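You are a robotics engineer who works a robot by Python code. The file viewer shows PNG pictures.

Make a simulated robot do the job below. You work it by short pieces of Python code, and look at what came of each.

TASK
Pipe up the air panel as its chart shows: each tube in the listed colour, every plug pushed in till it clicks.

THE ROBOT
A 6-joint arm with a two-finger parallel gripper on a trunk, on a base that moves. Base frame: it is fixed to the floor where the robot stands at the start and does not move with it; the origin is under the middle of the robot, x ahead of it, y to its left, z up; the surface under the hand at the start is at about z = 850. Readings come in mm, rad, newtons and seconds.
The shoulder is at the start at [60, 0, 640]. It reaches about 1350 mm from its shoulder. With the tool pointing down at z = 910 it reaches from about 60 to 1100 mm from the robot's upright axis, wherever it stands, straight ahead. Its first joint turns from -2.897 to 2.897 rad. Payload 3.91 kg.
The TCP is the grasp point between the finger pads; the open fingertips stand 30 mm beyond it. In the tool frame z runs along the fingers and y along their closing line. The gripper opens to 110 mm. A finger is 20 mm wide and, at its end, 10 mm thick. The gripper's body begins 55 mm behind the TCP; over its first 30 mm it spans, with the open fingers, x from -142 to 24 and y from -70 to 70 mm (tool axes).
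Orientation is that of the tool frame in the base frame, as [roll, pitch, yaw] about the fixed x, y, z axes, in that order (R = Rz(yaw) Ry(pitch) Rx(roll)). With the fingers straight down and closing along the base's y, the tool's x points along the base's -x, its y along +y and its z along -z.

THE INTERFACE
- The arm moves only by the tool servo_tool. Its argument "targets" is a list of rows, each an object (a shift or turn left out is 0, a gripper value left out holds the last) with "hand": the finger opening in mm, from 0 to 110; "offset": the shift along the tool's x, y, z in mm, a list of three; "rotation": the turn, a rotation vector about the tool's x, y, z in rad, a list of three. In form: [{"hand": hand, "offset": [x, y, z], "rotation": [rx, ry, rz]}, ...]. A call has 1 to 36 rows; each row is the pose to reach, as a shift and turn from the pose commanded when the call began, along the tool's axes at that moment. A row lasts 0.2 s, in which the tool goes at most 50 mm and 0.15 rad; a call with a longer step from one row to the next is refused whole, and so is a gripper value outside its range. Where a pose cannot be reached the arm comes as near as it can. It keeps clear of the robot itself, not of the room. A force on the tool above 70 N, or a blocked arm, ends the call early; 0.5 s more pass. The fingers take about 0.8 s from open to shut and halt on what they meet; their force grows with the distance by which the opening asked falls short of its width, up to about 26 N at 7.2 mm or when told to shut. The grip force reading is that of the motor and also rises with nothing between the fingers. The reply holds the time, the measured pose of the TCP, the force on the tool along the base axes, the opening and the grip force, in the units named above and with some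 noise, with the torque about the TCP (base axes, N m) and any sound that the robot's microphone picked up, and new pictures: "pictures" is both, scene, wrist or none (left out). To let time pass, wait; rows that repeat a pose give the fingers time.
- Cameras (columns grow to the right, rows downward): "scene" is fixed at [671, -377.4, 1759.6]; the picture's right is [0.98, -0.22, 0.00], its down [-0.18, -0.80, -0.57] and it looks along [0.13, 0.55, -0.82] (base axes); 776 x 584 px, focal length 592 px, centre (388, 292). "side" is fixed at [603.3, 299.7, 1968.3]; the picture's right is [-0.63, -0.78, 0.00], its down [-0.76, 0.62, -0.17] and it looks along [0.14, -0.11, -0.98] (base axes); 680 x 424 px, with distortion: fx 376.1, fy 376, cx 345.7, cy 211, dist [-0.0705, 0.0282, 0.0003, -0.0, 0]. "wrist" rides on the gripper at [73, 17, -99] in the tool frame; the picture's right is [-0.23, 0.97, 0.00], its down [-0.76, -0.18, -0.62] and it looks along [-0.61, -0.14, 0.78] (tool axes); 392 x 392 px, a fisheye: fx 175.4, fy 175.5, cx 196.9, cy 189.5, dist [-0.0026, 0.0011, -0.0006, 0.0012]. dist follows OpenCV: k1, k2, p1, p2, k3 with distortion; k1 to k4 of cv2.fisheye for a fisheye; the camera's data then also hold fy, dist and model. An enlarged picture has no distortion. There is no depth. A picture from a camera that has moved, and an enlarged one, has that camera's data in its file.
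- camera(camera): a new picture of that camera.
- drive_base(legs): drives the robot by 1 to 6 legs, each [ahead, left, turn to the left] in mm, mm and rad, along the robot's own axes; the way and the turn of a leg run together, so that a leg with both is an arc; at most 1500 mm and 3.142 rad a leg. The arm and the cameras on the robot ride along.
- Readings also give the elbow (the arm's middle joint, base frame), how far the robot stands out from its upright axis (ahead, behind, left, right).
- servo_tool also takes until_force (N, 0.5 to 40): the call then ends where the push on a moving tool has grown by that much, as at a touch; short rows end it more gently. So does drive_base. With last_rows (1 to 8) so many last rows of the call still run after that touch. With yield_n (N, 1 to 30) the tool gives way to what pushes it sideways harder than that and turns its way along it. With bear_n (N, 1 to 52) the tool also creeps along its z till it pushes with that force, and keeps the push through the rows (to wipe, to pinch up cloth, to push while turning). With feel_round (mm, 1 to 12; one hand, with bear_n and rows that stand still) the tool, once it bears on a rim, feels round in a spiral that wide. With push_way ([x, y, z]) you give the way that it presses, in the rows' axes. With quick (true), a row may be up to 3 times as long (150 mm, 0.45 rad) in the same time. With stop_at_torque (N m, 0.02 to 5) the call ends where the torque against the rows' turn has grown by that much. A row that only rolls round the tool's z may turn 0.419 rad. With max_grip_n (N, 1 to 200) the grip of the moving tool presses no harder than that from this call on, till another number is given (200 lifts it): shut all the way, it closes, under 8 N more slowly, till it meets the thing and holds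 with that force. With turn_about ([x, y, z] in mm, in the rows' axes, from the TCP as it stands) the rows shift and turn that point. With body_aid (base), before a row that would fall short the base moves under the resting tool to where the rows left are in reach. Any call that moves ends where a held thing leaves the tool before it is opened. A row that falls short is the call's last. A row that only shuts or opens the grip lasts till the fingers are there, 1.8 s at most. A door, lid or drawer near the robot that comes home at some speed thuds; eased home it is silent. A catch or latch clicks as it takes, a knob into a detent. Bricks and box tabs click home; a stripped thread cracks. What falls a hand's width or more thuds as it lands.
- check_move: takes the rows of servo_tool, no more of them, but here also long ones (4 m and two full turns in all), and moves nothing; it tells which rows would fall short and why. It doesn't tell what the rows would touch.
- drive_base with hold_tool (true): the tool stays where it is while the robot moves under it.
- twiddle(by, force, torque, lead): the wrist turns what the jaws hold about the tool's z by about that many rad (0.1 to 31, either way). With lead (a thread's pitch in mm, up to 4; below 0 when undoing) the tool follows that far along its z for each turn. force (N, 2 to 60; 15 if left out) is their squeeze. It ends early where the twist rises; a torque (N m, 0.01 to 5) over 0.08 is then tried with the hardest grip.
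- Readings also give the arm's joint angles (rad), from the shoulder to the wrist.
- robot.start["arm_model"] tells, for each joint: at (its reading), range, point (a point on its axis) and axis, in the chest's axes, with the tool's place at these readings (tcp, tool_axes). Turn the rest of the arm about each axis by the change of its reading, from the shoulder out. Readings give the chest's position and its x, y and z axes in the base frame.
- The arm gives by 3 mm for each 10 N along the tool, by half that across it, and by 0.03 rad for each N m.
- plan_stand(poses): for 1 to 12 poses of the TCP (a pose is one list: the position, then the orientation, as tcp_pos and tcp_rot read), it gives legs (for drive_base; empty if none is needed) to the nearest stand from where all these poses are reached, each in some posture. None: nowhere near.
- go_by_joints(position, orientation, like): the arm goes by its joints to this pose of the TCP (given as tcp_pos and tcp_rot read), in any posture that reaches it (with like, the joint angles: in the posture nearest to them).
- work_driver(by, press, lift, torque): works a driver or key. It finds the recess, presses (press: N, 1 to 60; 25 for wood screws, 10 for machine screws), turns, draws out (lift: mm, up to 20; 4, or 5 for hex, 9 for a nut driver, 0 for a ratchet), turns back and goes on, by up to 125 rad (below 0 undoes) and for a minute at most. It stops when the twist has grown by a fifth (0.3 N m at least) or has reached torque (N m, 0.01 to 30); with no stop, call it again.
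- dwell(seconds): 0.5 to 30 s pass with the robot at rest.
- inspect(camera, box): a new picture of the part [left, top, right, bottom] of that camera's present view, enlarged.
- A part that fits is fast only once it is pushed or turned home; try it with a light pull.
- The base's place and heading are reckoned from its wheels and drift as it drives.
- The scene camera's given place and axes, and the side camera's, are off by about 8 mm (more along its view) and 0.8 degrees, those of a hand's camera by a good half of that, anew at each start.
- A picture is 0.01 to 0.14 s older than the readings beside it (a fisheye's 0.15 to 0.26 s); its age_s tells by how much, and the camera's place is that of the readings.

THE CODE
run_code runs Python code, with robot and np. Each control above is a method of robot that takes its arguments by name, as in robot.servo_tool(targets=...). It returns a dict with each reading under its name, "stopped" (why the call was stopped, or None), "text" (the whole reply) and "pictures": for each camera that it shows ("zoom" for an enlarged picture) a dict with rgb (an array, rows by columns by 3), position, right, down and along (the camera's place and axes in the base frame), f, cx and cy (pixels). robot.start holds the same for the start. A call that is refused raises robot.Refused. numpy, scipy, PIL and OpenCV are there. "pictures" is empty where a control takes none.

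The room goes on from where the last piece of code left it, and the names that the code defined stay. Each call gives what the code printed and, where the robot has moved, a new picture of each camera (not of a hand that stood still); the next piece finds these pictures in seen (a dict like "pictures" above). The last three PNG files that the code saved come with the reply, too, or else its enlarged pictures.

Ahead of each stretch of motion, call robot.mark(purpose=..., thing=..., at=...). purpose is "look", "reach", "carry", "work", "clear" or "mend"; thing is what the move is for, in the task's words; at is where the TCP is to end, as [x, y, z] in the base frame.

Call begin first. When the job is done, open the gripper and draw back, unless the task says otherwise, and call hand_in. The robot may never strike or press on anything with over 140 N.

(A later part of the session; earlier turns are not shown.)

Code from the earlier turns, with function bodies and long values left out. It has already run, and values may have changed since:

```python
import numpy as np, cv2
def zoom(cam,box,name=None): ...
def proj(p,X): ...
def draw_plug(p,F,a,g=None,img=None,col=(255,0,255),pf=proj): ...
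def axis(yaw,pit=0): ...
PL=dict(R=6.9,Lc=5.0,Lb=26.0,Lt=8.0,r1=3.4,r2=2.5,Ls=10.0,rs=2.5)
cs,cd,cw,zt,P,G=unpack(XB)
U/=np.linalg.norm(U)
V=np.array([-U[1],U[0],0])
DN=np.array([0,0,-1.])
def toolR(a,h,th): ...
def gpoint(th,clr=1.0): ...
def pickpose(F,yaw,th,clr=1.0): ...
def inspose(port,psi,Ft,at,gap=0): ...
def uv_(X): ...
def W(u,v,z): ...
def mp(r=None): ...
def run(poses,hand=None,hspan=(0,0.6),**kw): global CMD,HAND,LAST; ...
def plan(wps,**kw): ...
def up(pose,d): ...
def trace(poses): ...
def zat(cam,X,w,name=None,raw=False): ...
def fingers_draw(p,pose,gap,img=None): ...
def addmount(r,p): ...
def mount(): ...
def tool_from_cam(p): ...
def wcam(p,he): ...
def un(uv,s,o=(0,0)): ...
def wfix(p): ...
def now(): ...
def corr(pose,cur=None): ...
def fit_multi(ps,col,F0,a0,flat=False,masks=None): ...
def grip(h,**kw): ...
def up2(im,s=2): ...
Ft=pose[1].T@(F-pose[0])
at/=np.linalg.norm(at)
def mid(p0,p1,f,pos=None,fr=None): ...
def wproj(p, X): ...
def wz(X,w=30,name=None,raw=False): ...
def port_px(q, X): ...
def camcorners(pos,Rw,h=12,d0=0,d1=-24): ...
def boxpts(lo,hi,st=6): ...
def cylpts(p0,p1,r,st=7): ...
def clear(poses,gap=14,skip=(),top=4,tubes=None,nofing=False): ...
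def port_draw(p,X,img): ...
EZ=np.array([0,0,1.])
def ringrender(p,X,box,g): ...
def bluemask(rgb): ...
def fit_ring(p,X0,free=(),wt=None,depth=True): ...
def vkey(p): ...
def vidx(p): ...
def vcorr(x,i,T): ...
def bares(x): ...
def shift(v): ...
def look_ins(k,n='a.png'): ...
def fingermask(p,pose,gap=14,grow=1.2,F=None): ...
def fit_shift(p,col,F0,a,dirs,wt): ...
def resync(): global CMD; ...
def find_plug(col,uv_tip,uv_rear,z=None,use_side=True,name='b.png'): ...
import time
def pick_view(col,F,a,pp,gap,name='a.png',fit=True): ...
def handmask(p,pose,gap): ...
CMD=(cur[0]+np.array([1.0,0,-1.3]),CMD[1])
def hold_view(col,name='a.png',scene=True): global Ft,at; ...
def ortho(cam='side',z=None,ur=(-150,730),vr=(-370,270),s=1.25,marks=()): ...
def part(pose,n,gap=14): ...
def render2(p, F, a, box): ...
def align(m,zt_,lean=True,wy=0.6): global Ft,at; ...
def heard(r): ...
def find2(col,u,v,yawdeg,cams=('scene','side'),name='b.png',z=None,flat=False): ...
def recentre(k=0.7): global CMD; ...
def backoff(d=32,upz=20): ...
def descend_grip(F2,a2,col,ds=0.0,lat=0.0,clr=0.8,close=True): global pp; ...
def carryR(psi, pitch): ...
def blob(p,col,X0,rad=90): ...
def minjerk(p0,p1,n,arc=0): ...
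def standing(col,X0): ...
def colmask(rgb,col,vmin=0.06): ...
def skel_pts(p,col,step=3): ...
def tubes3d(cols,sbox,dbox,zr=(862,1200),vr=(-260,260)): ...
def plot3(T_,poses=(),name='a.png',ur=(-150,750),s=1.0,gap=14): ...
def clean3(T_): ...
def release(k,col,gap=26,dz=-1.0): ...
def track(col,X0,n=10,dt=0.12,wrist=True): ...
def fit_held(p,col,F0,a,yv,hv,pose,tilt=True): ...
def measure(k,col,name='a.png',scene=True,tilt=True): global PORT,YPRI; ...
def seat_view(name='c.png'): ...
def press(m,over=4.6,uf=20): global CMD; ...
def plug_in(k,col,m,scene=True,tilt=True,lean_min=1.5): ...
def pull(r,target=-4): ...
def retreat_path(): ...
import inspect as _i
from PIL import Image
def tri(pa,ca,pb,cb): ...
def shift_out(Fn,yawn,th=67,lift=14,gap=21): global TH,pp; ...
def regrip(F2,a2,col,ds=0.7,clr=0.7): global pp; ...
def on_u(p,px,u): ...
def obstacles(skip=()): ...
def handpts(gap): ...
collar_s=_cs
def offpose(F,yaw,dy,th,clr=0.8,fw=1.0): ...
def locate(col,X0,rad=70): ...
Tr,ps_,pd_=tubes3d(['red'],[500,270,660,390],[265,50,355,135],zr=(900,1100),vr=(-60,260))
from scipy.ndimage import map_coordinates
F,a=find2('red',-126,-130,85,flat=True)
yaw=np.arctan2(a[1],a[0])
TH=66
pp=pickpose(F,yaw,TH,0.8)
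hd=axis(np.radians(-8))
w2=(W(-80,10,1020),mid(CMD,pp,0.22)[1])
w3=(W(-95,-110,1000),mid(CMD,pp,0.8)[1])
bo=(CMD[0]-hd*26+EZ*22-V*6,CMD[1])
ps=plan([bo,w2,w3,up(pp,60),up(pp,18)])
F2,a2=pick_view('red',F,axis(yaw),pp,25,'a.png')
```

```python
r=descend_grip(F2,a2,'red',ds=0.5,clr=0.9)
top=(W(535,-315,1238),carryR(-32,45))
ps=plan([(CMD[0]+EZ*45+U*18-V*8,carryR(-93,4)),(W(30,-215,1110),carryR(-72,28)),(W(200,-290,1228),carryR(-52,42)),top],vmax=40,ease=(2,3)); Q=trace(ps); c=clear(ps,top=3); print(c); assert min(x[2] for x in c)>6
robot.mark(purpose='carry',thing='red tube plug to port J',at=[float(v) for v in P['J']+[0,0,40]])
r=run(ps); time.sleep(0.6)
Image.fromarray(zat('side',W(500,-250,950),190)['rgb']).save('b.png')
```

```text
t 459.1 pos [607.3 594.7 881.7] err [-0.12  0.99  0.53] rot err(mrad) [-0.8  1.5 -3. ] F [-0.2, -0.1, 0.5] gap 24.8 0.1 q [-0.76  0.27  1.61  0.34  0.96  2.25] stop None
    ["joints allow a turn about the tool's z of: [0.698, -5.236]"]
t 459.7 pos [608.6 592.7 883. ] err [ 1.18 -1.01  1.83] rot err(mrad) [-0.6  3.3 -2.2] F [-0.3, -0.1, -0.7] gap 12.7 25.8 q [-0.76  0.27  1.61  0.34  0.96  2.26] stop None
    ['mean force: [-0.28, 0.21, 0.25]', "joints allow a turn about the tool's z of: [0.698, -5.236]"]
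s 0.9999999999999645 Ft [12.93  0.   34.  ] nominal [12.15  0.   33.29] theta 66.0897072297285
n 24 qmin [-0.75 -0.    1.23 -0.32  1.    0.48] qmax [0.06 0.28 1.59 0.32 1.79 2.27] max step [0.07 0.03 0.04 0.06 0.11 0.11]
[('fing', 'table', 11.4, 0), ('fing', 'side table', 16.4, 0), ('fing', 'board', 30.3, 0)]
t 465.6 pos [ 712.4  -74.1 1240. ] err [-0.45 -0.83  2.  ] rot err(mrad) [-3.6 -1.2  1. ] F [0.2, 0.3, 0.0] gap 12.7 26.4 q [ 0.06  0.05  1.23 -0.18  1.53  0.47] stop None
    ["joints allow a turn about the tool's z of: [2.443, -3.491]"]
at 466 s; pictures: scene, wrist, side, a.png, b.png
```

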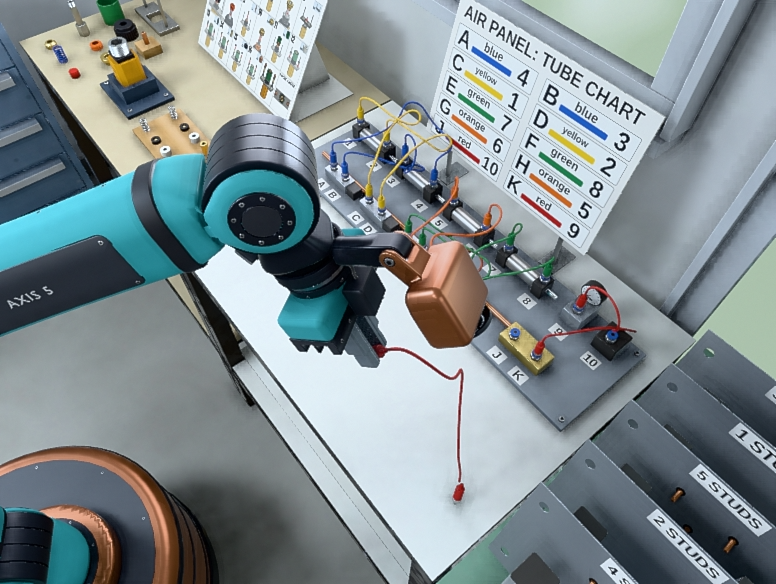

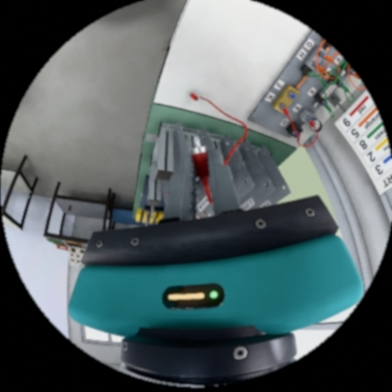

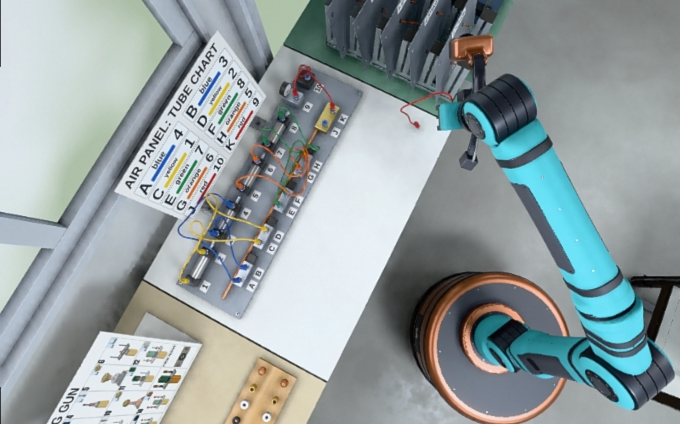

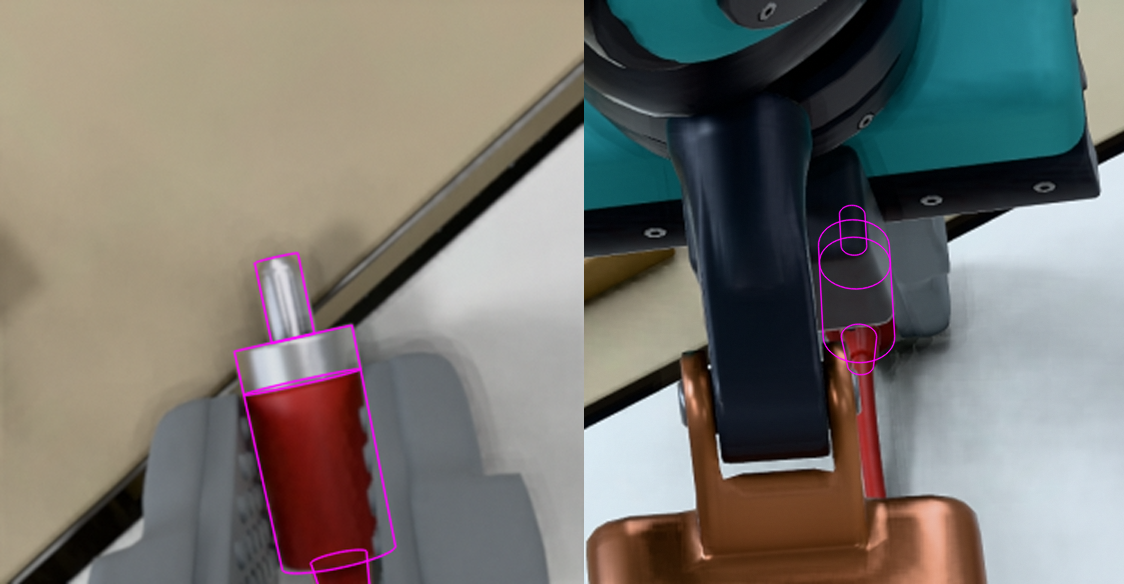

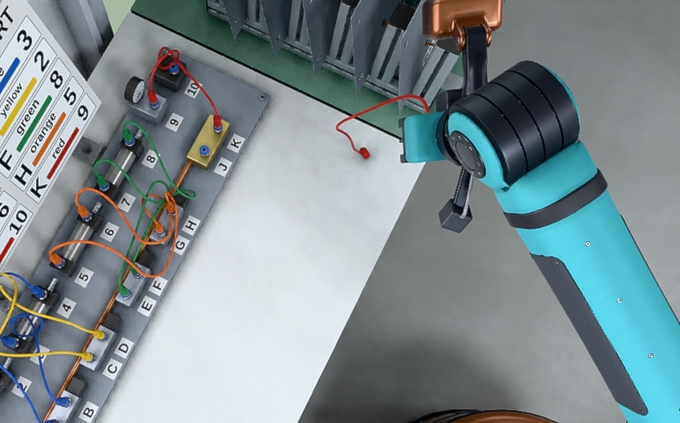

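```python
T3,_,_=tubes3d(['green','orange'],[440,235,560,330],[255,130,320,215],zr=(862,1060),vr=(-110,160))
for PSI in (-12,-16,-20):
    print(PSI,clear([inspose(P['J'],PSI,Ft,at,gap=g) for g in (15,-2)],skip=('J',),gap=22,top=5,tubes=T3))
PSI=-16
hov=inspose(P['J'],PSI,Ft,at,gap=15); hd=axis(np.radians(PSI))
pre=(hov[0]-hd*20-V*8+EZ*16,hov[1])
ps=plan([(W(480,-312,1215),carryR(-28,47)),(W(472,-275,1125),carryR(-24,53)),(W(478,-215,1035),carryR(-20,64)),(W(485,-135,985),carryR(-17,78)),pre,(hov[0]-hd*4+EZ*4,hov[1]),hov],vmax=34); Q=trace(ps)
c=clear(ps,skip=('J',),top=6,tubes=T3); print(c); print(Q[:,4].round(2))
plot3(T3,[hov],ur=(250,750),s=1.3)
```

```text
-12 [('body', 'orange', 6.6, 0), ('fing', 'blkJ', 16.3, 1), ('fing', 'blkK', 20.6, 1), ('fing', 'portK', 20.7, 1), ('fing', 'pipe', 22.6, 1)]
-16 [('body', 'orange', 2.4, 0), ('fing', 'blkJ', 16.3, 1), ('body', 'green', 19.2, 0), ('body', 'portH', 21.1, 1), ('fing', 'blkK', 21.3, 1)]
-20 [('body', 'orange', -0.5, 0), ('body', 'green', 13.3, 0), ('body', 'portH', 15.3, 1), ('fing', 'blkJ', 16.3, 1), ('box', 'orange', 18.3, 0)]
n 17 qmin [-0.18 -0.03  1.25 -1.43  0.42  0.48] qmax [ 0.04  0.3   1.76 -0.18  1.52  1.61] max step [0.04 0.05 0.07 0.21 0.11 0.2 ]
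[('body', 'orange', 2.4, 16), ('body', 'green', 19.2, 16), ('body', 'portH', 22.7, 16), ('box', 'orange', 23.4, 16), ('fing', 'portK', 24.4, 16), ('fing', 'blkJ', 33.3, 16)]
[1.52 1.49 1.43 1.34 1.25 1.15 1.04 0.93 0.83 0.72 0.61 0.52 0.47 0.44 0.43 0.42 0.42]
at 467 s; pictures: a.png
```

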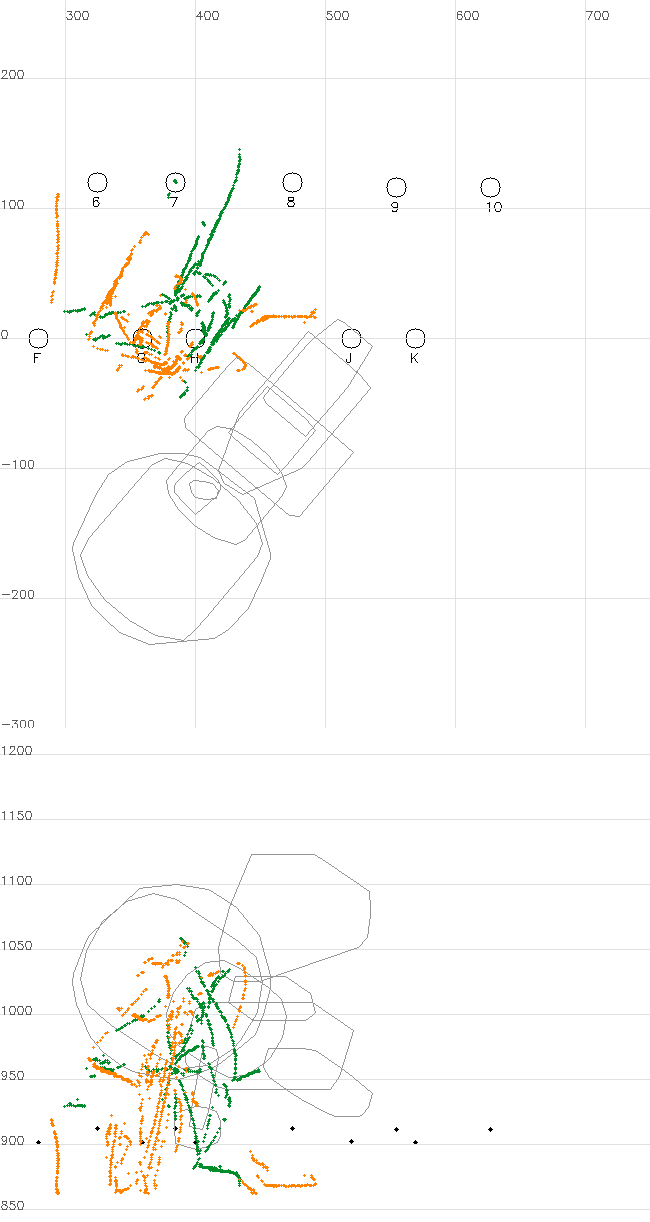

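```python
r=run(ps); time.sleep(0.3)
m=measure('J','red')
```

```text
t 472.0 pos [969.8  77.4 942.5] err [0.99 0.36 0.36] rot err(mrad) [2.1 2.  2.9] F [0.7, 0.0, 0.5] gap 12.7 25.5 q [-0.18  0.29  1.67 -1.42  0.42  1.61] stop None
    ["joints allow a turn about the tool's z of: [1.396, -4.538]"]
slip -0.3 model y,h,z [ 0.41 -0.05 17.16]  wrist y,z [ 0.15 16.97]
scene y,h of collar [-0.06  0.29]  h of grip point 0.10 lean in grip 0.7 deg axis [   11.    -2. -1000.]
at 472 s; pictures: scene, wrist, side, a.png
```

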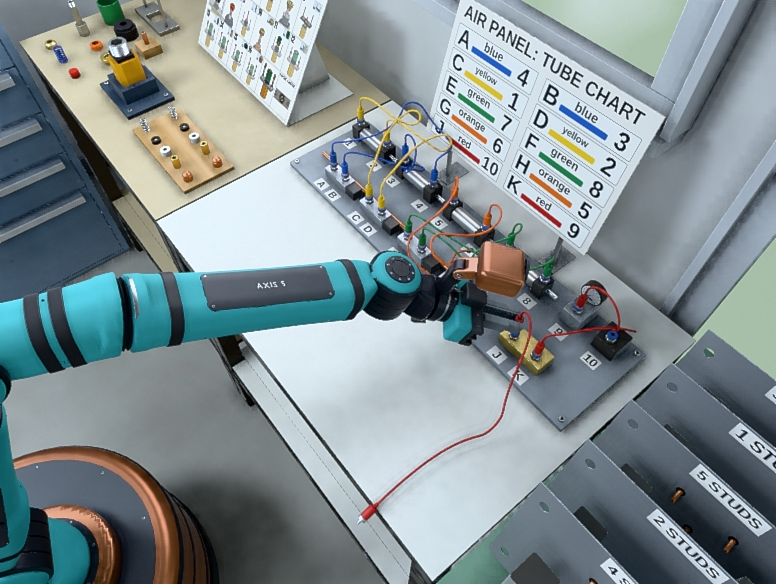

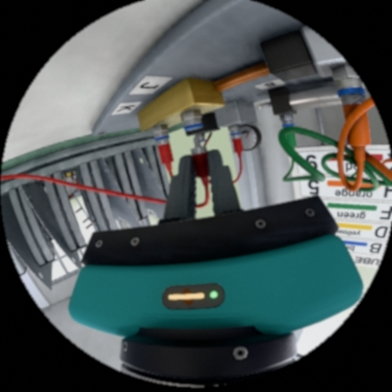

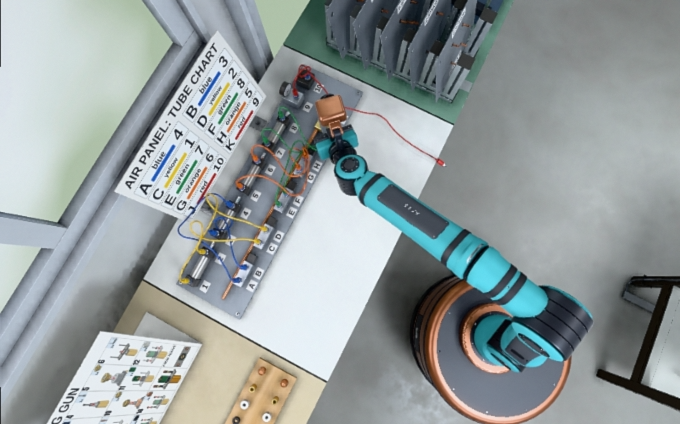

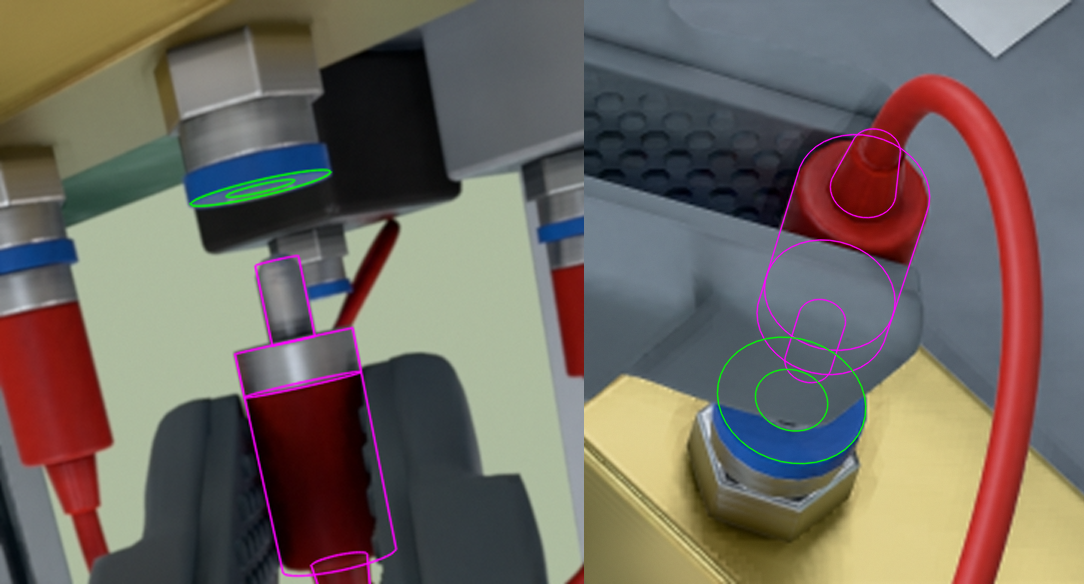

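```python
time.sleep(1.0)
Fo,ao=find_plug('red',(359,521),(376,507),name='a.png')
Image.fromarray(up2(zoom('scene',[330,470,420,545])['rgb'],1.2)).save('b.png')
Image.fromarray(up2(zoom('side',[410,135,470,185])['rgb'],1.2)).save('c.png')
```

```text
F [ 678.01 -145.13  844.44] uv [ 586.17 -376.32  844.44] yaw -156.1 pitch -21.3
at 472 s; pictures: a.png, b.png, c.png
```

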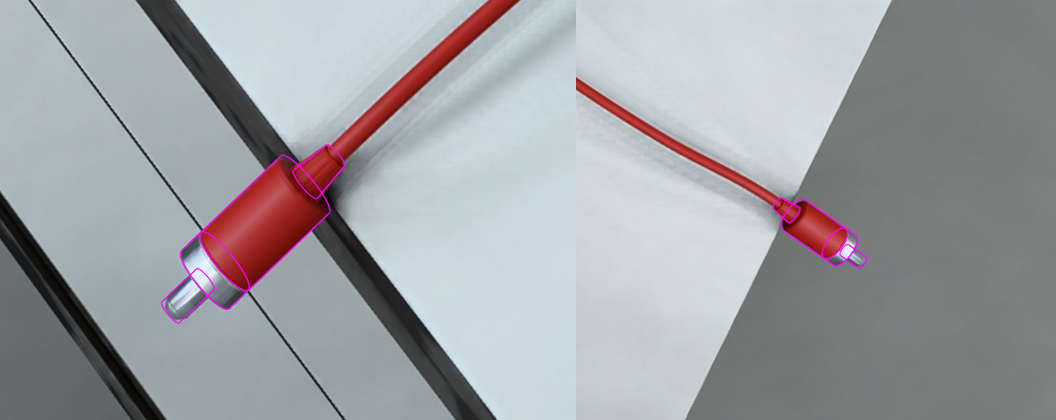

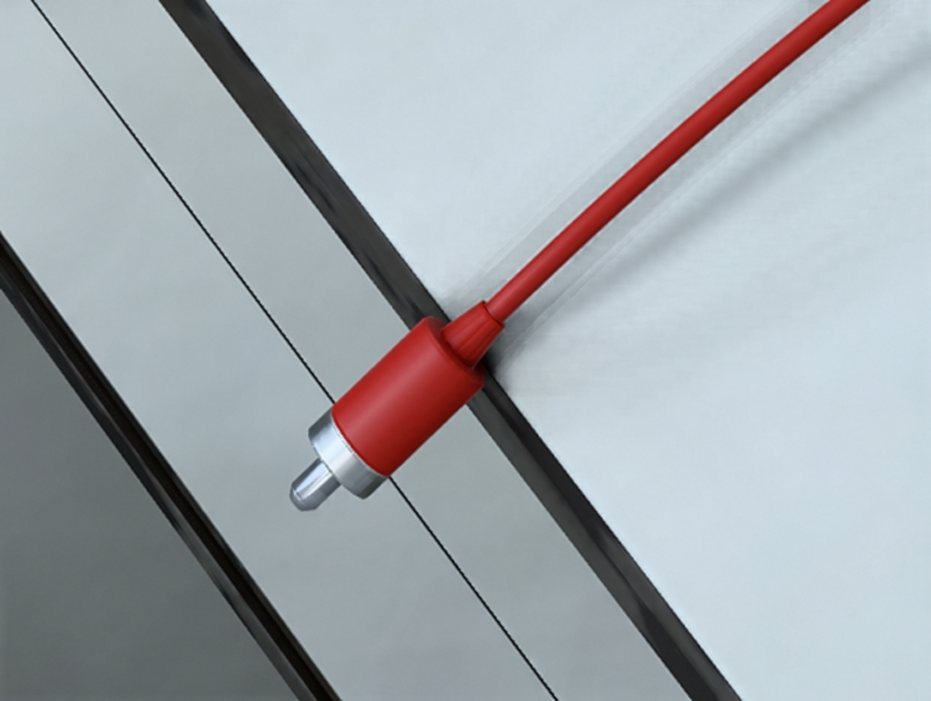

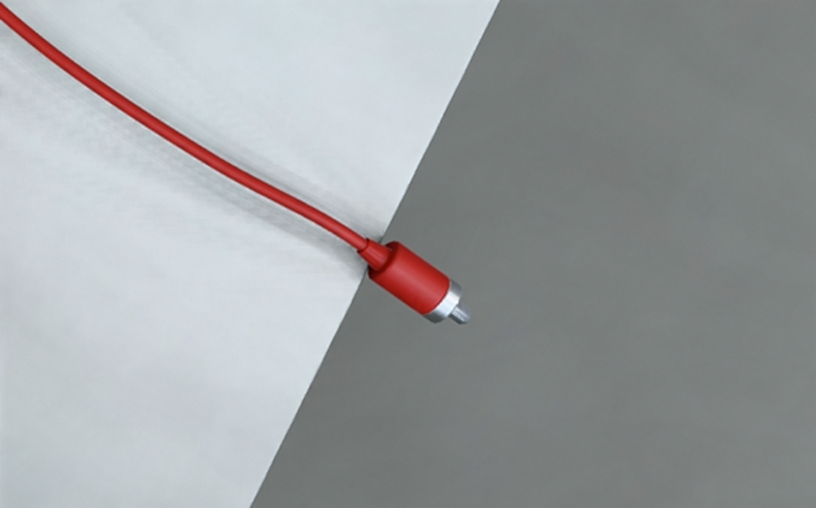

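```python
m=measure('J','red',tilt=False)
m,r=plug_in('J','red',m,tilt=False)
```

```text
slip -0.3 model y,h,z [ 0.41 -0.05 17.16]  wrist y,z [ 0.16 16.97]
scene y,h of collar [-0.06  0.04]  h of grip point 0.04 lean in grip 0.0 deg axis [   -0.     2. -1000.]
t 472.8 pos [969.2  77.7 936.5] err [0.41 0.63 0.33] rot err(mrad) [-0.4 -0.4 -0.9] F [0.6, 0.2, -0.2] gap 12.7 26.1 q [-0.17  0.29  1.68 -1.45  0.42  1.63] stop None
    ["joints allow a turn about the tool's z of: [1.396, -4.538]"]
slip 0.0 model y,h,z [-1.13  0.72 11.88]  wrist y,z [-0.53 11.31]
scene y,h of collar [-0.75 -0.26]  h of grip point -0.26 lean in grip -0.0 deg axis [    1.     0. -1000.]
t 474.9 pos [968.9  76.8 926.5] err [-0.33 -0.88  6.24] rot err(mrad) [-3.6 -8.9 -3.7] F [-1.7, -1.6, 10.1] gap 12.7 25.9 q [-0.18  0.3   1.7  -1.51  0.42  1.7 ] stop None
    ["joints allow a turn about the tool's z of: [1.222, -4.712]", 'heard: snap']
torque [-0.11, -0.19, -0.04]
t 475.7 pos [969.3  76.8 926.8] err [ 0.07 -0.88 -0.56] rot err(mrad) [-0.6  4.8 -1.5] F [-0.6, -2.7, -2.4] gap 12.7 26.6 q [-0.18  0.3   1.69 -1.48  0.42  1.67] stop None
    ["joints allow a turn about the tool's z of: [1.222, -4.712]"]
pull: rose 1.4 for 7.1 commanded
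at 476 s; pictures: scene, wrist, side, a.png, b.png, c.png
```

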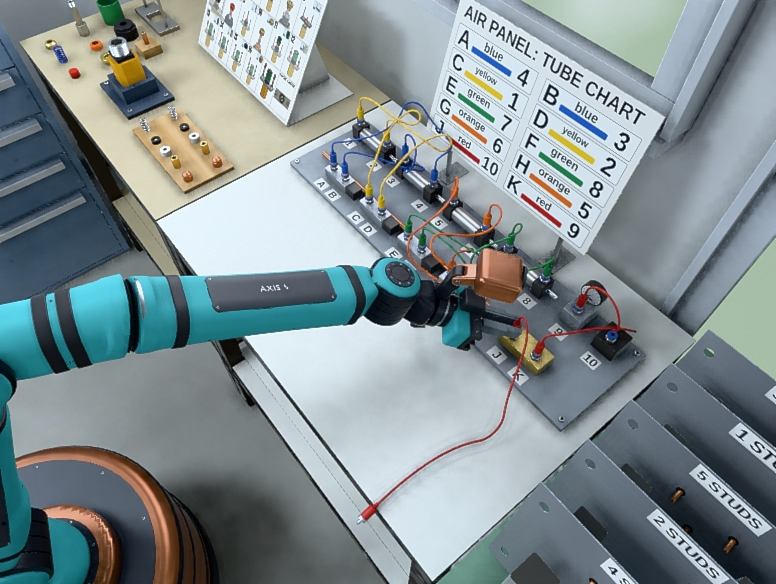

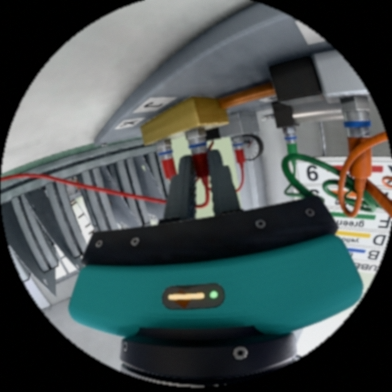

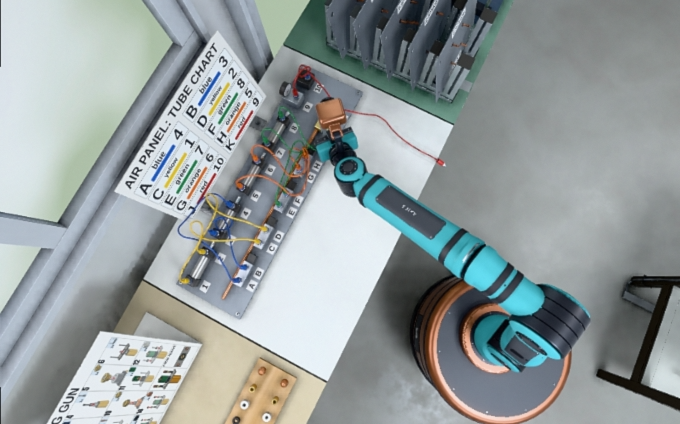

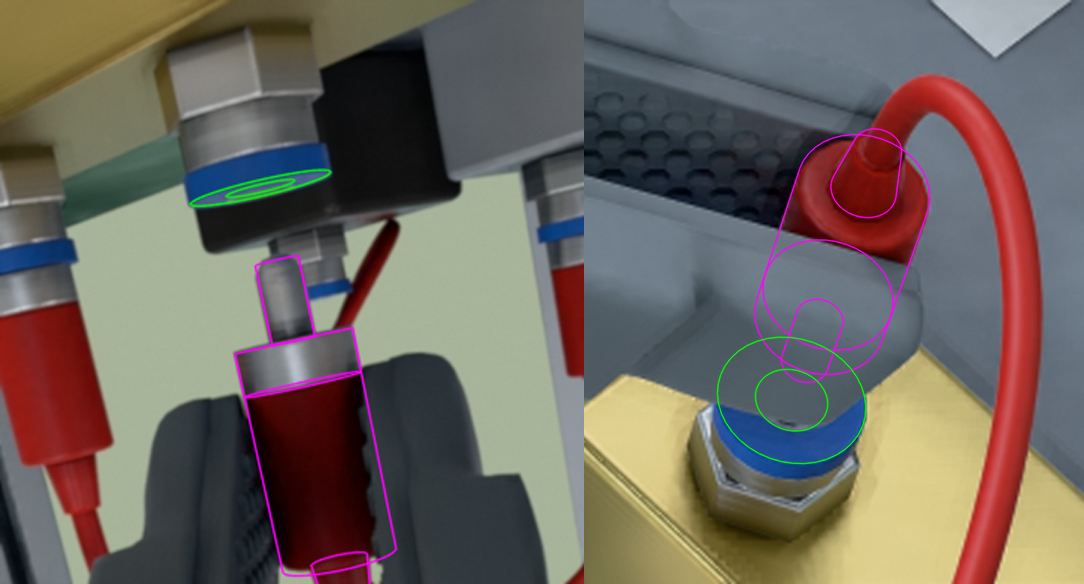

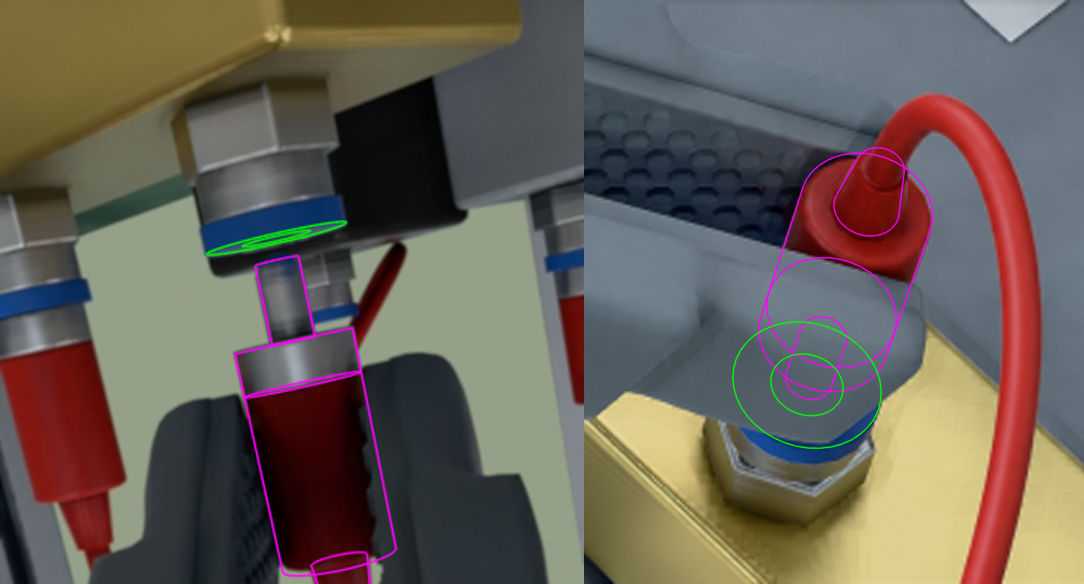

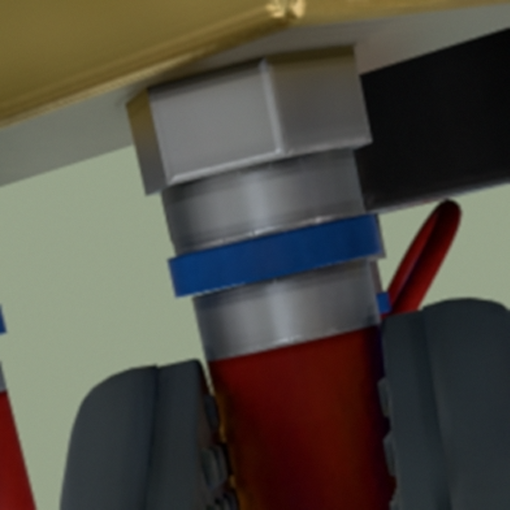

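```python
Fo,ao=find_plug('red',(359,521),(376,507),name='a.png')
for cam in ('scene','side'):
  for u0 in (555,620):
    p=zat(cam,W(u0,-350,zt),35); vs=np.arange(-362,-340,0.25); prof=np.zeros(len(vs))
    for du in np.linspace(-6,6,7):
        uv=proj(p,np.array([W(u0+du,v,zt) for v in vs])); prof+=map_coordinates(p['rgb'].astype(float).mean(2),[uv[:,1],uv[:,0]],order=1)/7
    print(cam,u0,'edge v',vs[np.diff(prof).argmax()]+0.125)
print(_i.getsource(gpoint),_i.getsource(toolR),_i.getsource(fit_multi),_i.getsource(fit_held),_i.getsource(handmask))
def airpose(F,a,th,clr=0.7):
    hh=DN-a*(DN@a); hh/=np.linalg.norm(hh); R=toolR(a,hh,th); return F-R@gpoint(th,clr)[0],R
TH=62; pp=airpose(Fo,ao,TH)
for x in (-10,10): print('corner',x,uv_(pp[0]+pp[1]@[x,0,30]).round(1), uv_(pp[0]+pp[1]@[x,0,22]).round(1))
print(clear([pp],gap=25,top=3))
```

```text
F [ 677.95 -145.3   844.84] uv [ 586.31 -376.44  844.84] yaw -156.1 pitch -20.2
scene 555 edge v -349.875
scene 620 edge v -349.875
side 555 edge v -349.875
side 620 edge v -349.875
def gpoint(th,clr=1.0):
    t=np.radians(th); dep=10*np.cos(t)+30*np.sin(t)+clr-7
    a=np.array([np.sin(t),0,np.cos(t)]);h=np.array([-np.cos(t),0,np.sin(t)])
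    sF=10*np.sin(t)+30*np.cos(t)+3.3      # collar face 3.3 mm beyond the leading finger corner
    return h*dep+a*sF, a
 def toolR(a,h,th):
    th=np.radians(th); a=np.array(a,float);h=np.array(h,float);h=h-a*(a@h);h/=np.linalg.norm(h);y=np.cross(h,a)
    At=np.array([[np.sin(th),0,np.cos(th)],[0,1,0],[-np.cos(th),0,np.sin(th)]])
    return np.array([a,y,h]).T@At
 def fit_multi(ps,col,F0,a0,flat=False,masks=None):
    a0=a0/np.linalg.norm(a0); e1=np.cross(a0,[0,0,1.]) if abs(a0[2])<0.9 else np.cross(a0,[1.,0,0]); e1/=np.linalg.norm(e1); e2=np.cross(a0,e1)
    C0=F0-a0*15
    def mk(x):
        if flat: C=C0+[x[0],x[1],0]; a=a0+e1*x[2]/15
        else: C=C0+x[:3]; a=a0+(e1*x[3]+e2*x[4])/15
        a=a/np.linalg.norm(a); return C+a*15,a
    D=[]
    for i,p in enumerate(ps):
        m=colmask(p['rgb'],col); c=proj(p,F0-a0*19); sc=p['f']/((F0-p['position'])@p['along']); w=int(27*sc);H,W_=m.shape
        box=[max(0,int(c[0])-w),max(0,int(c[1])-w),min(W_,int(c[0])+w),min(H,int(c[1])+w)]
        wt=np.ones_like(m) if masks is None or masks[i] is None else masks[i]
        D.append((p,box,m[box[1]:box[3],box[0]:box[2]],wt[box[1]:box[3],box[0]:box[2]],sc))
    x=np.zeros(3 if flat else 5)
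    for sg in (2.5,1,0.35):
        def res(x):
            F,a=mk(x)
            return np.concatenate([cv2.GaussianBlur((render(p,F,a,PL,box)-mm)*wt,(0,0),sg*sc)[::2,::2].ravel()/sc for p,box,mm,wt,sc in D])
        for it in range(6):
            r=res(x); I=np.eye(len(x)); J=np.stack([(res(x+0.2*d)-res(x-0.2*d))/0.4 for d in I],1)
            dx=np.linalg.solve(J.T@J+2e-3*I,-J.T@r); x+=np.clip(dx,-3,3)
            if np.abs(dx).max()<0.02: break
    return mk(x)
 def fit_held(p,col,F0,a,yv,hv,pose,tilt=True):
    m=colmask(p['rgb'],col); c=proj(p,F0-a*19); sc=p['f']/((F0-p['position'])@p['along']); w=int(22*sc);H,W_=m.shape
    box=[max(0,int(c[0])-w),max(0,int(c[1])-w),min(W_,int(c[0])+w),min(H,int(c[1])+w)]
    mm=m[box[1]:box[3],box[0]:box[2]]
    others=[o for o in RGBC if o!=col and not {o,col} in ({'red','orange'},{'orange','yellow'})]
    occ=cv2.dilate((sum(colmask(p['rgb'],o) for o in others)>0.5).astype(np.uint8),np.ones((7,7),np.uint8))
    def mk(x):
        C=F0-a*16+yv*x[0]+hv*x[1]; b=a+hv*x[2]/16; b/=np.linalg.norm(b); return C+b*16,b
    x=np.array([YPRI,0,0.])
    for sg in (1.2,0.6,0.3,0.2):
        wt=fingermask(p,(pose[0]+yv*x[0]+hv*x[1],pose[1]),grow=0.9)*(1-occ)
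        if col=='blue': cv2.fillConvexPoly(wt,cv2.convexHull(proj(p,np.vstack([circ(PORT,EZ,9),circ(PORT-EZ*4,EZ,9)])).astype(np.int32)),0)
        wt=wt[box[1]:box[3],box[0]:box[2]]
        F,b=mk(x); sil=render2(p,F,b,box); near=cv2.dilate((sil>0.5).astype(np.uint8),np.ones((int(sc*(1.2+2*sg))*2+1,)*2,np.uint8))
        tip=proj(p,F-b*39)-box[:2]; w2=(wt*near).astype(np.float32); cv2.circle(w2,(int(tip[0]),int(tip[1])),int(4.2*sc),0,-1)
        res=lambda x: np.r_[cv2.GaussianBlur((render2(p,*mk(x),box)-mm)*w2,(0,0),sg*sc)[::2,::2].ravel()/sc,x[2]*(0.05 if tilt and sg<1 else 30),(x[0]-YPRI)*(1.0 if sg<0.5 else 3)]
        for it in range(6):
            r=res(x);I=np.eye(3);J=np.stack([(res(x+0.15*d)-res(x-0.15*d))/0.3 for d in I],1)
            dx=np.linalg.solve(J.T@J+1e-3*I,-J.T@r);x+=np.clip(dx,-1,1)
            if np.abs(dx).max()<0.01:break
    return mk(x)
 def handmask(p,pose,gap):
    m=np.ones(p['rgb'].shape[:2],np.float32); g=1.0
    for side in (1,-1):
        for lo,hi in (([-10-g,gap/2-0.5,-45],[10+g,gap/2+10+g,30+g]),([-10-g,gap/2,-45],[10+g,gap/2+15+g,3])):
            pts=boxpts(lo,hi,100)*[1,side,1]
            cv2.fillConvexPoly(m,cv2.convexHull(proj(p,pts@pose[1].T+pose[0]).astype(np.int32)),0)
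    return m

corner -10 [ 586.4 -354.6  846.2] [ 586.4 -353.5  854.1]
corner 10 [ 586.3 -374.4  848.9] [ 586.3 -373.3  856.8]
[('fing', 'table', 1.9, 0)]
at 476 s; pictures: a.png
```

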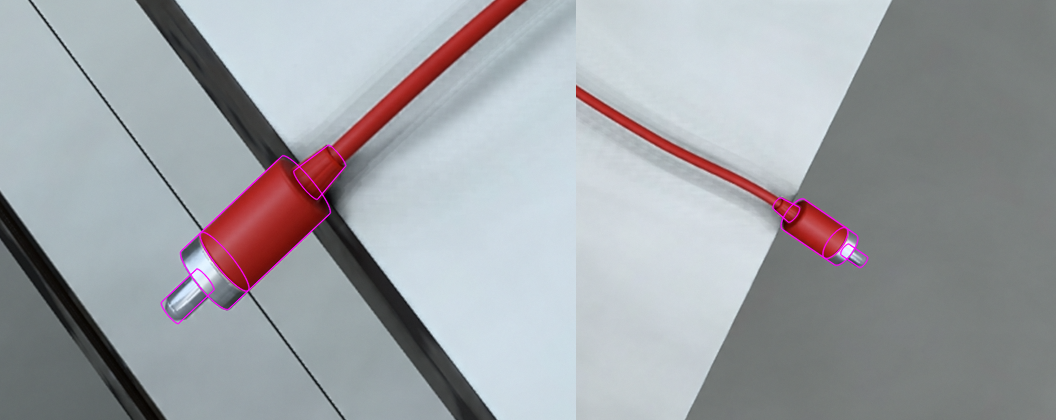

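```python
pp=airpose(Fo-ao*0.4,ao,TH,0.0)
release('J','red',gap=24)
hd=axis(np.radians(-16))
bo=(CMD[0]-hd*32+EZ*16-V*6,CMD[1])
w2=(W(500,-200,995),mid(CMD,pp,0.55)[1])
ps=plan([bo,w2,up(pp,66),up(pp,20)]); Q=trace(ps)
c=clear(ps,gap=25,skip=('J',),top=5); print(c); assert min(x[2] for x in c)>8
robot.mark(purpose='reach',thing='other plug of the second red tube',at=[float(v) for v in pp[0]])
r=run(ps,hand=26,hspan=(0.3,0.7)); time.sleep(0.3)
def air_view(F,a,gap,name='a.png',cams=('wrist','scene'),tgt=None):
    pose=now(); qs=[wz(F-a*14,36) if c=='wrist' else zat(c,F-a*14,36) for c in cams]
    F2,a2=fit_multi(qs,'red',F,a,flat=False,masks=[handmask(q,pose,gap) for q in qs])
    print('plug at',uv_(F2).round(2),'d',(F2-F).round(2),'yaw',np.degrees(np.arctan2(a2[1],a2[0])).round(1),'pitch',np.degrees(np.arcsin(a2[2])).round(1))
    ims=[draw_plug(q,F2,a2,img=fingers_draw(q,tgt or pose,gap)) for q in qs]
    Image.fromarray(np.hstack([up2(im,584/im.shape[0])[:584] for im in ims])).save(name); return F2,a2
F2,a2=air_view(Fo,ao,26,tgt=pp)
```

```text
t 476.4 pos [969.7  77.8 927.7] err [0.47 0.12 1.34] rot err(mrad) [-0.8  7.  -0.4] F [0.0, -0.2, 0.3] gap 23.4 0.1 q [-0.18  0.29  1.69 -1.47  0.42  1.65] stop None
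    ["joints allow a turn about the tool's z of: [1.222, -4.712]"]
n 15 qmin [-0.19  0.1   1.64 -1.48  0.4  -0.59] qmax [ 0.19  0.28  1.74 -0.03  1.43  1.67] max step [0.05 0.04 0.04 0.38 0.14 0.43]
[('fing', 'table', 15.6, 14), ('fing', 'blkJ', 24.3, 0), ('body', 'portH', 27.4, 0), ('fing', 'portK', 30.6, 0), ('fing', 'blkK', 32.3, 0)]
t 480.4 pos [ 694.1 -139.4  896.2] err [ 0.96 -0.84 -0.53] rot err(mrad) [-2.7  2.3  2.8] F [-0.6, 1.1, 0.6] gap 25.3 0.0 q [ 0.19  0.14  1.72 -0.08  1.38 -0.59] stop None
    ["joints allow a turn about the tool's z of: [3.491, -2.269]"]
plug at [ 587.21 -377.31  847.49] d [-0.42 -1.18  2.65] yaw -156.7 pitch -17.1
at 480 s; pictures: scene, wrist, side, a.png
```

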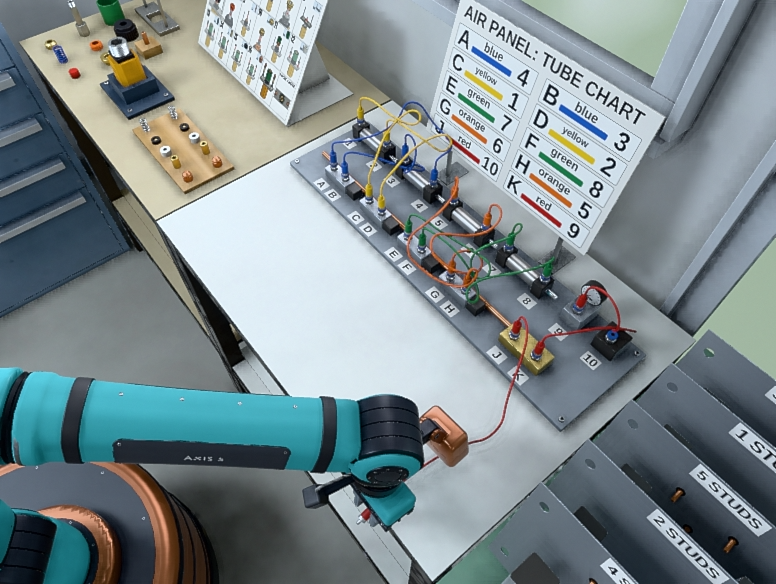

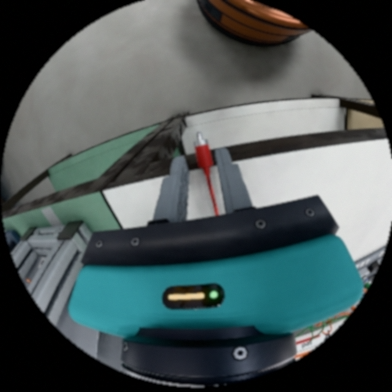

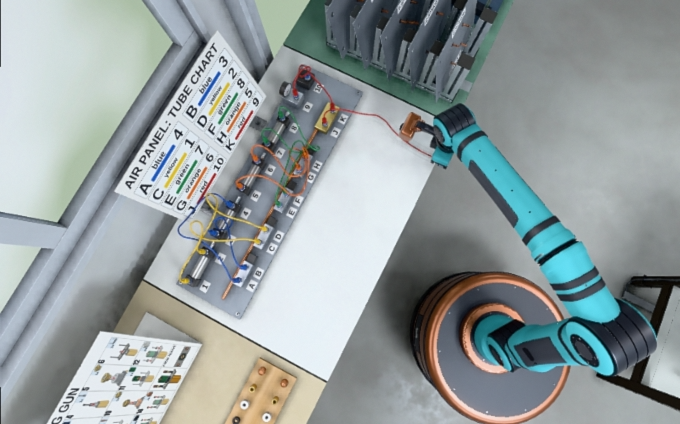

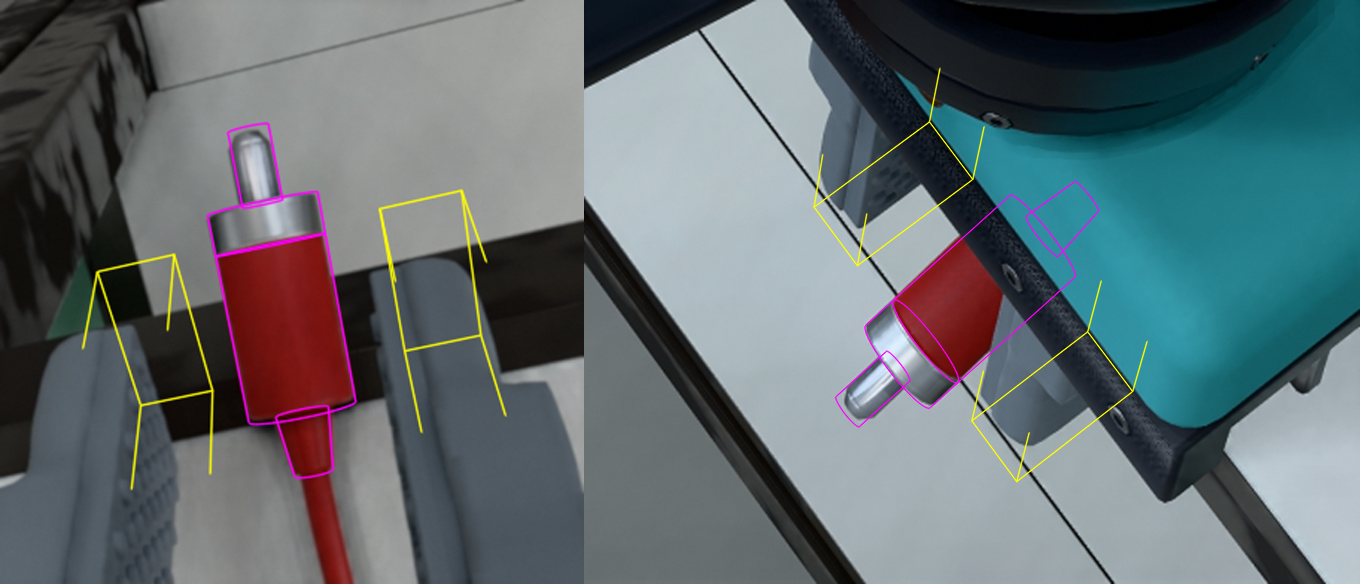

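```python
pose=now(); qw=wz(Fo-ao*14,36)
F2,a2=fit_multi([qw],'red',Fo,ao,flat=True,masks=[handmask(qw,pose,26)]); print((F2-Fo).round(2),np.degrees(np.arctan2(a2[1],a2[0])).round(1))
pp=airpose(F2-a2*0.3,a2,TH,0.0)
print('rear corner',uv_(pp[0]+pp[1]@[-10,0,26]).round(1))
d=pp[0]-pose[0]; d[2]=pp[0][2]-0.5*(pose[0][2]+mp()[0][2]); tg=(CMD[0]+d,pp[1]); dz=-d[2]
r=run([(tg[0]-np.array([d[0],d[1],0])*f+EZ*dz*g,mid(CMD,tg,1-f)[1]) for f,g in ((0.4,0.72),(0,0.4),(0,0.14),(0,0))])
assert np.linalg.norm(r['ft_force'])<4
r=grip(0); time.sleep(0.3)
pose=now(); Fh=F2.copy(); yv=pose[1][:,1]; Fh=Fh-yv*((Fh-pose[0])@yv); ah=a2-yv*(a2@yv); ah/=np.linalg.norm(ah)
qw=wfix(zoom('wrist',[162,108,234,180],'iw')); s=collar_s(qw,Fh,ah,'red'); Fh=Fh+ah*s
Ft=pose[1].T@(Fh-pose[0]); Ft[1]=0; at=pose[1].T@ah; at[1]=0; at/=np.linalg.norm(at)
print('s',s,'Ft',Ft,gpoint(TH,0)[0],'theta',np.degrees(np.arctan2(at[0],at[2])))
Image.fromarray(np.hstack([up2(draw_plug(qw,Fh,ah),584/392)[:584],draw_plug(zat('scene',Fh-ah*14,36),Fh,ah)[:,120:660]])).save('a.png')
```

```text
[ 0.75 -1.05  0.  ] -156.0
rear corner [ 587.7 -353.3  849.6]
t 481.7 pos [ 691.7 -138.2  878. ] err [-0.22 -0.99  1.24] rot err(mrad) [-2.7  2.3  1.2] F [-0.2, -0.8, 0.0] gap 25.3 0.0 q [ 0.19  0.15  1.76 -0.08  1.35 -0.59] stop None
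    ["joints allow a turn about the tool's z of: [3.491, -2.269]"]
t 482.2 pos [ 691.6 -138.4  877.7] err [-0.32 -1.19  0.94] rot err(mrad) [-3.1  3.2  1.2] F [-0.3, -0.3, 0.7] gap 12.3 25.6 q [ 0.19  0.15  1.76 -0.08  1.35 -0.59] stop None
    ['mean force: [-0.21, -0.35, 0.23]', "joints allow a turn about the tool's z of: [3.491, -2.269]"]
s -0.3000000000000309 Ft [12.26  0.   34.61] [11.79  0.   33.66] theta 61.879360590314874
at 482 s; pictures: scene, wrist, side, a.png
```

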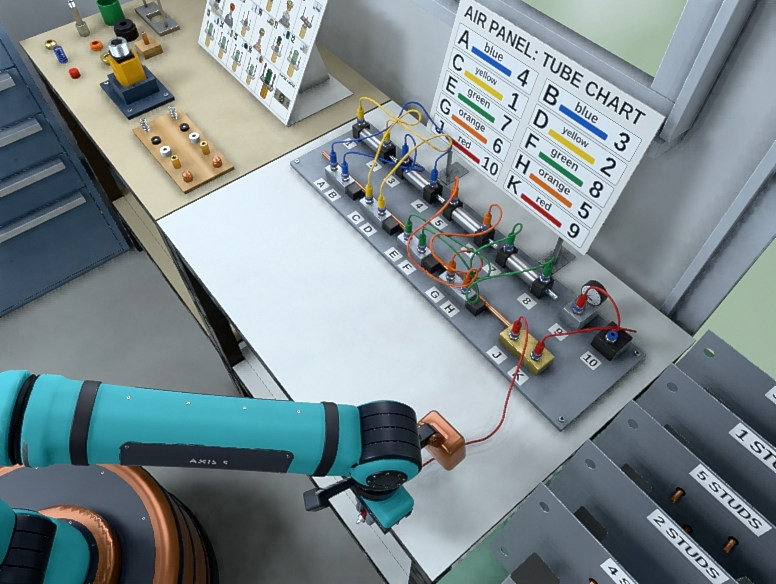

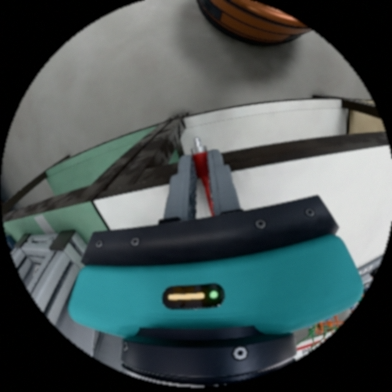

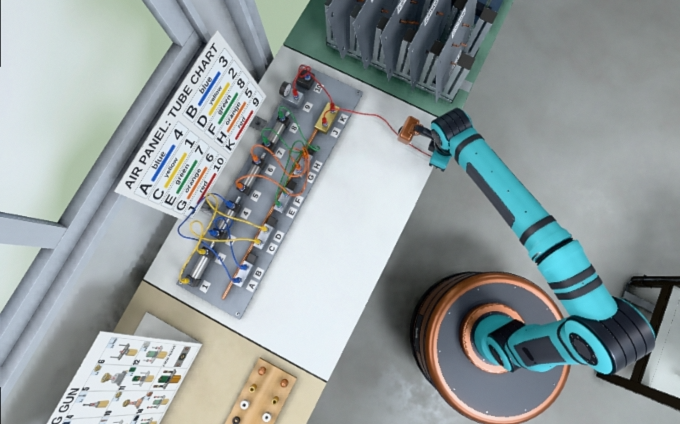

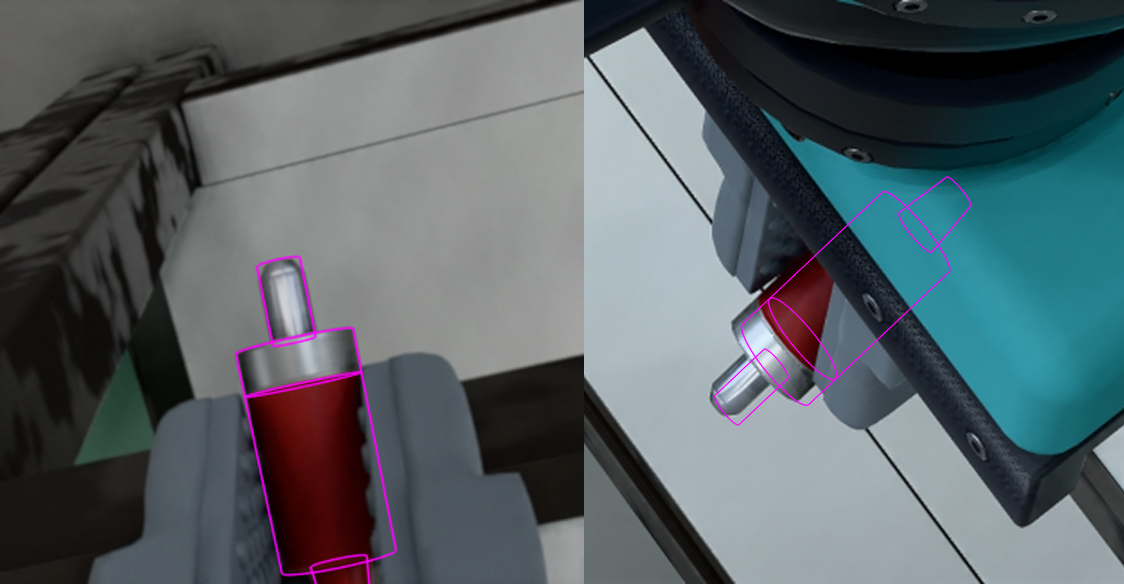

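```python
print(PL)
def wrist_lean(col='red',n=4,name='b.png'):
    pose=now(); Fh=pose[0]+pose[1]@Ft; ah=pose[1]@at; yv=pose[1][:,1]; hv=np.cross(ah,yv)
    qs=[wfix(zoom('wrist',[178,124,218,164],'iw')) for _ in range(n)]; q=qs[0]; img=np.mean([x['rgb'].astype(float) for x in qs],0)
    toc=q['position']-Fh; e1=toc-ah*(toc@ah); e1/=np.linalg.norm(e1); e2=np.cross(ah,e1)
    chroma=img[...,0]-img[...,1]; gray=img[...,1]
    out=[]
    for s0,ch,sg in ((-4,chroma,-1),):
        th=np.radians(np.linspace(-58,58,25)); ss=np.arange(-1.6,1.6,0.04); res=[]
        for t in th:
            X=Fh+ah*(s0+ss[:,None])+7*(e1*np.cos(t)+e2*np.sin(t)); uv=proj(q,X); pr=map_coordinates(gray,[uv[:,1],uv[:,0]],order=1)
            lo,hi=pr[:10].mean(),pr[-10:].mean(); res.append(ss[-1]-((pr-lo)/(hi-lo)).clip(0,1).sum()*0.04)
        res=np.array(res); A=np.c_[np.ones_like(th),7*np.cos(th),7*np.sin(th)]; c=np.linalg.lstsq(A,res,rcond=None)[0]
        print('offset %.2f'%c[0],'lean toward camera (deg, tip) %.1f'%np.degrees(-c[1]),'side %.1f'%np.degrees(c[2]),'rms %.3f'%np.std(res-A@c),'e1.hv',round(e1@hv,2)); out=c
    Image.fromarray(np.hstack([up2(img.astype(np.uint8),1.6),up2(draw_plug(q,Fh,ah),1.6)])).save(name); return out
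wrist_lean()
q=zat('side',P['10'],25); Image.fromarray(up2(port_draw(q,P['10'],q['rgb'].copy()),1.3)).save('c.png')
```

```text
{'R': 6.9, 'Lc': 5.0, 'Lb': 26.0, 'Lt': 8.0, 'r1': 3.4, 'r2': 2.5, 'Ls': 9.0, 'rs': 2.5}
offset -1.13 lean toward camera (deg, tip) -3.3 side 0.7 rms 0.055 e1.hv -1.0
at 482 s; pictures: b.png, c.png
```

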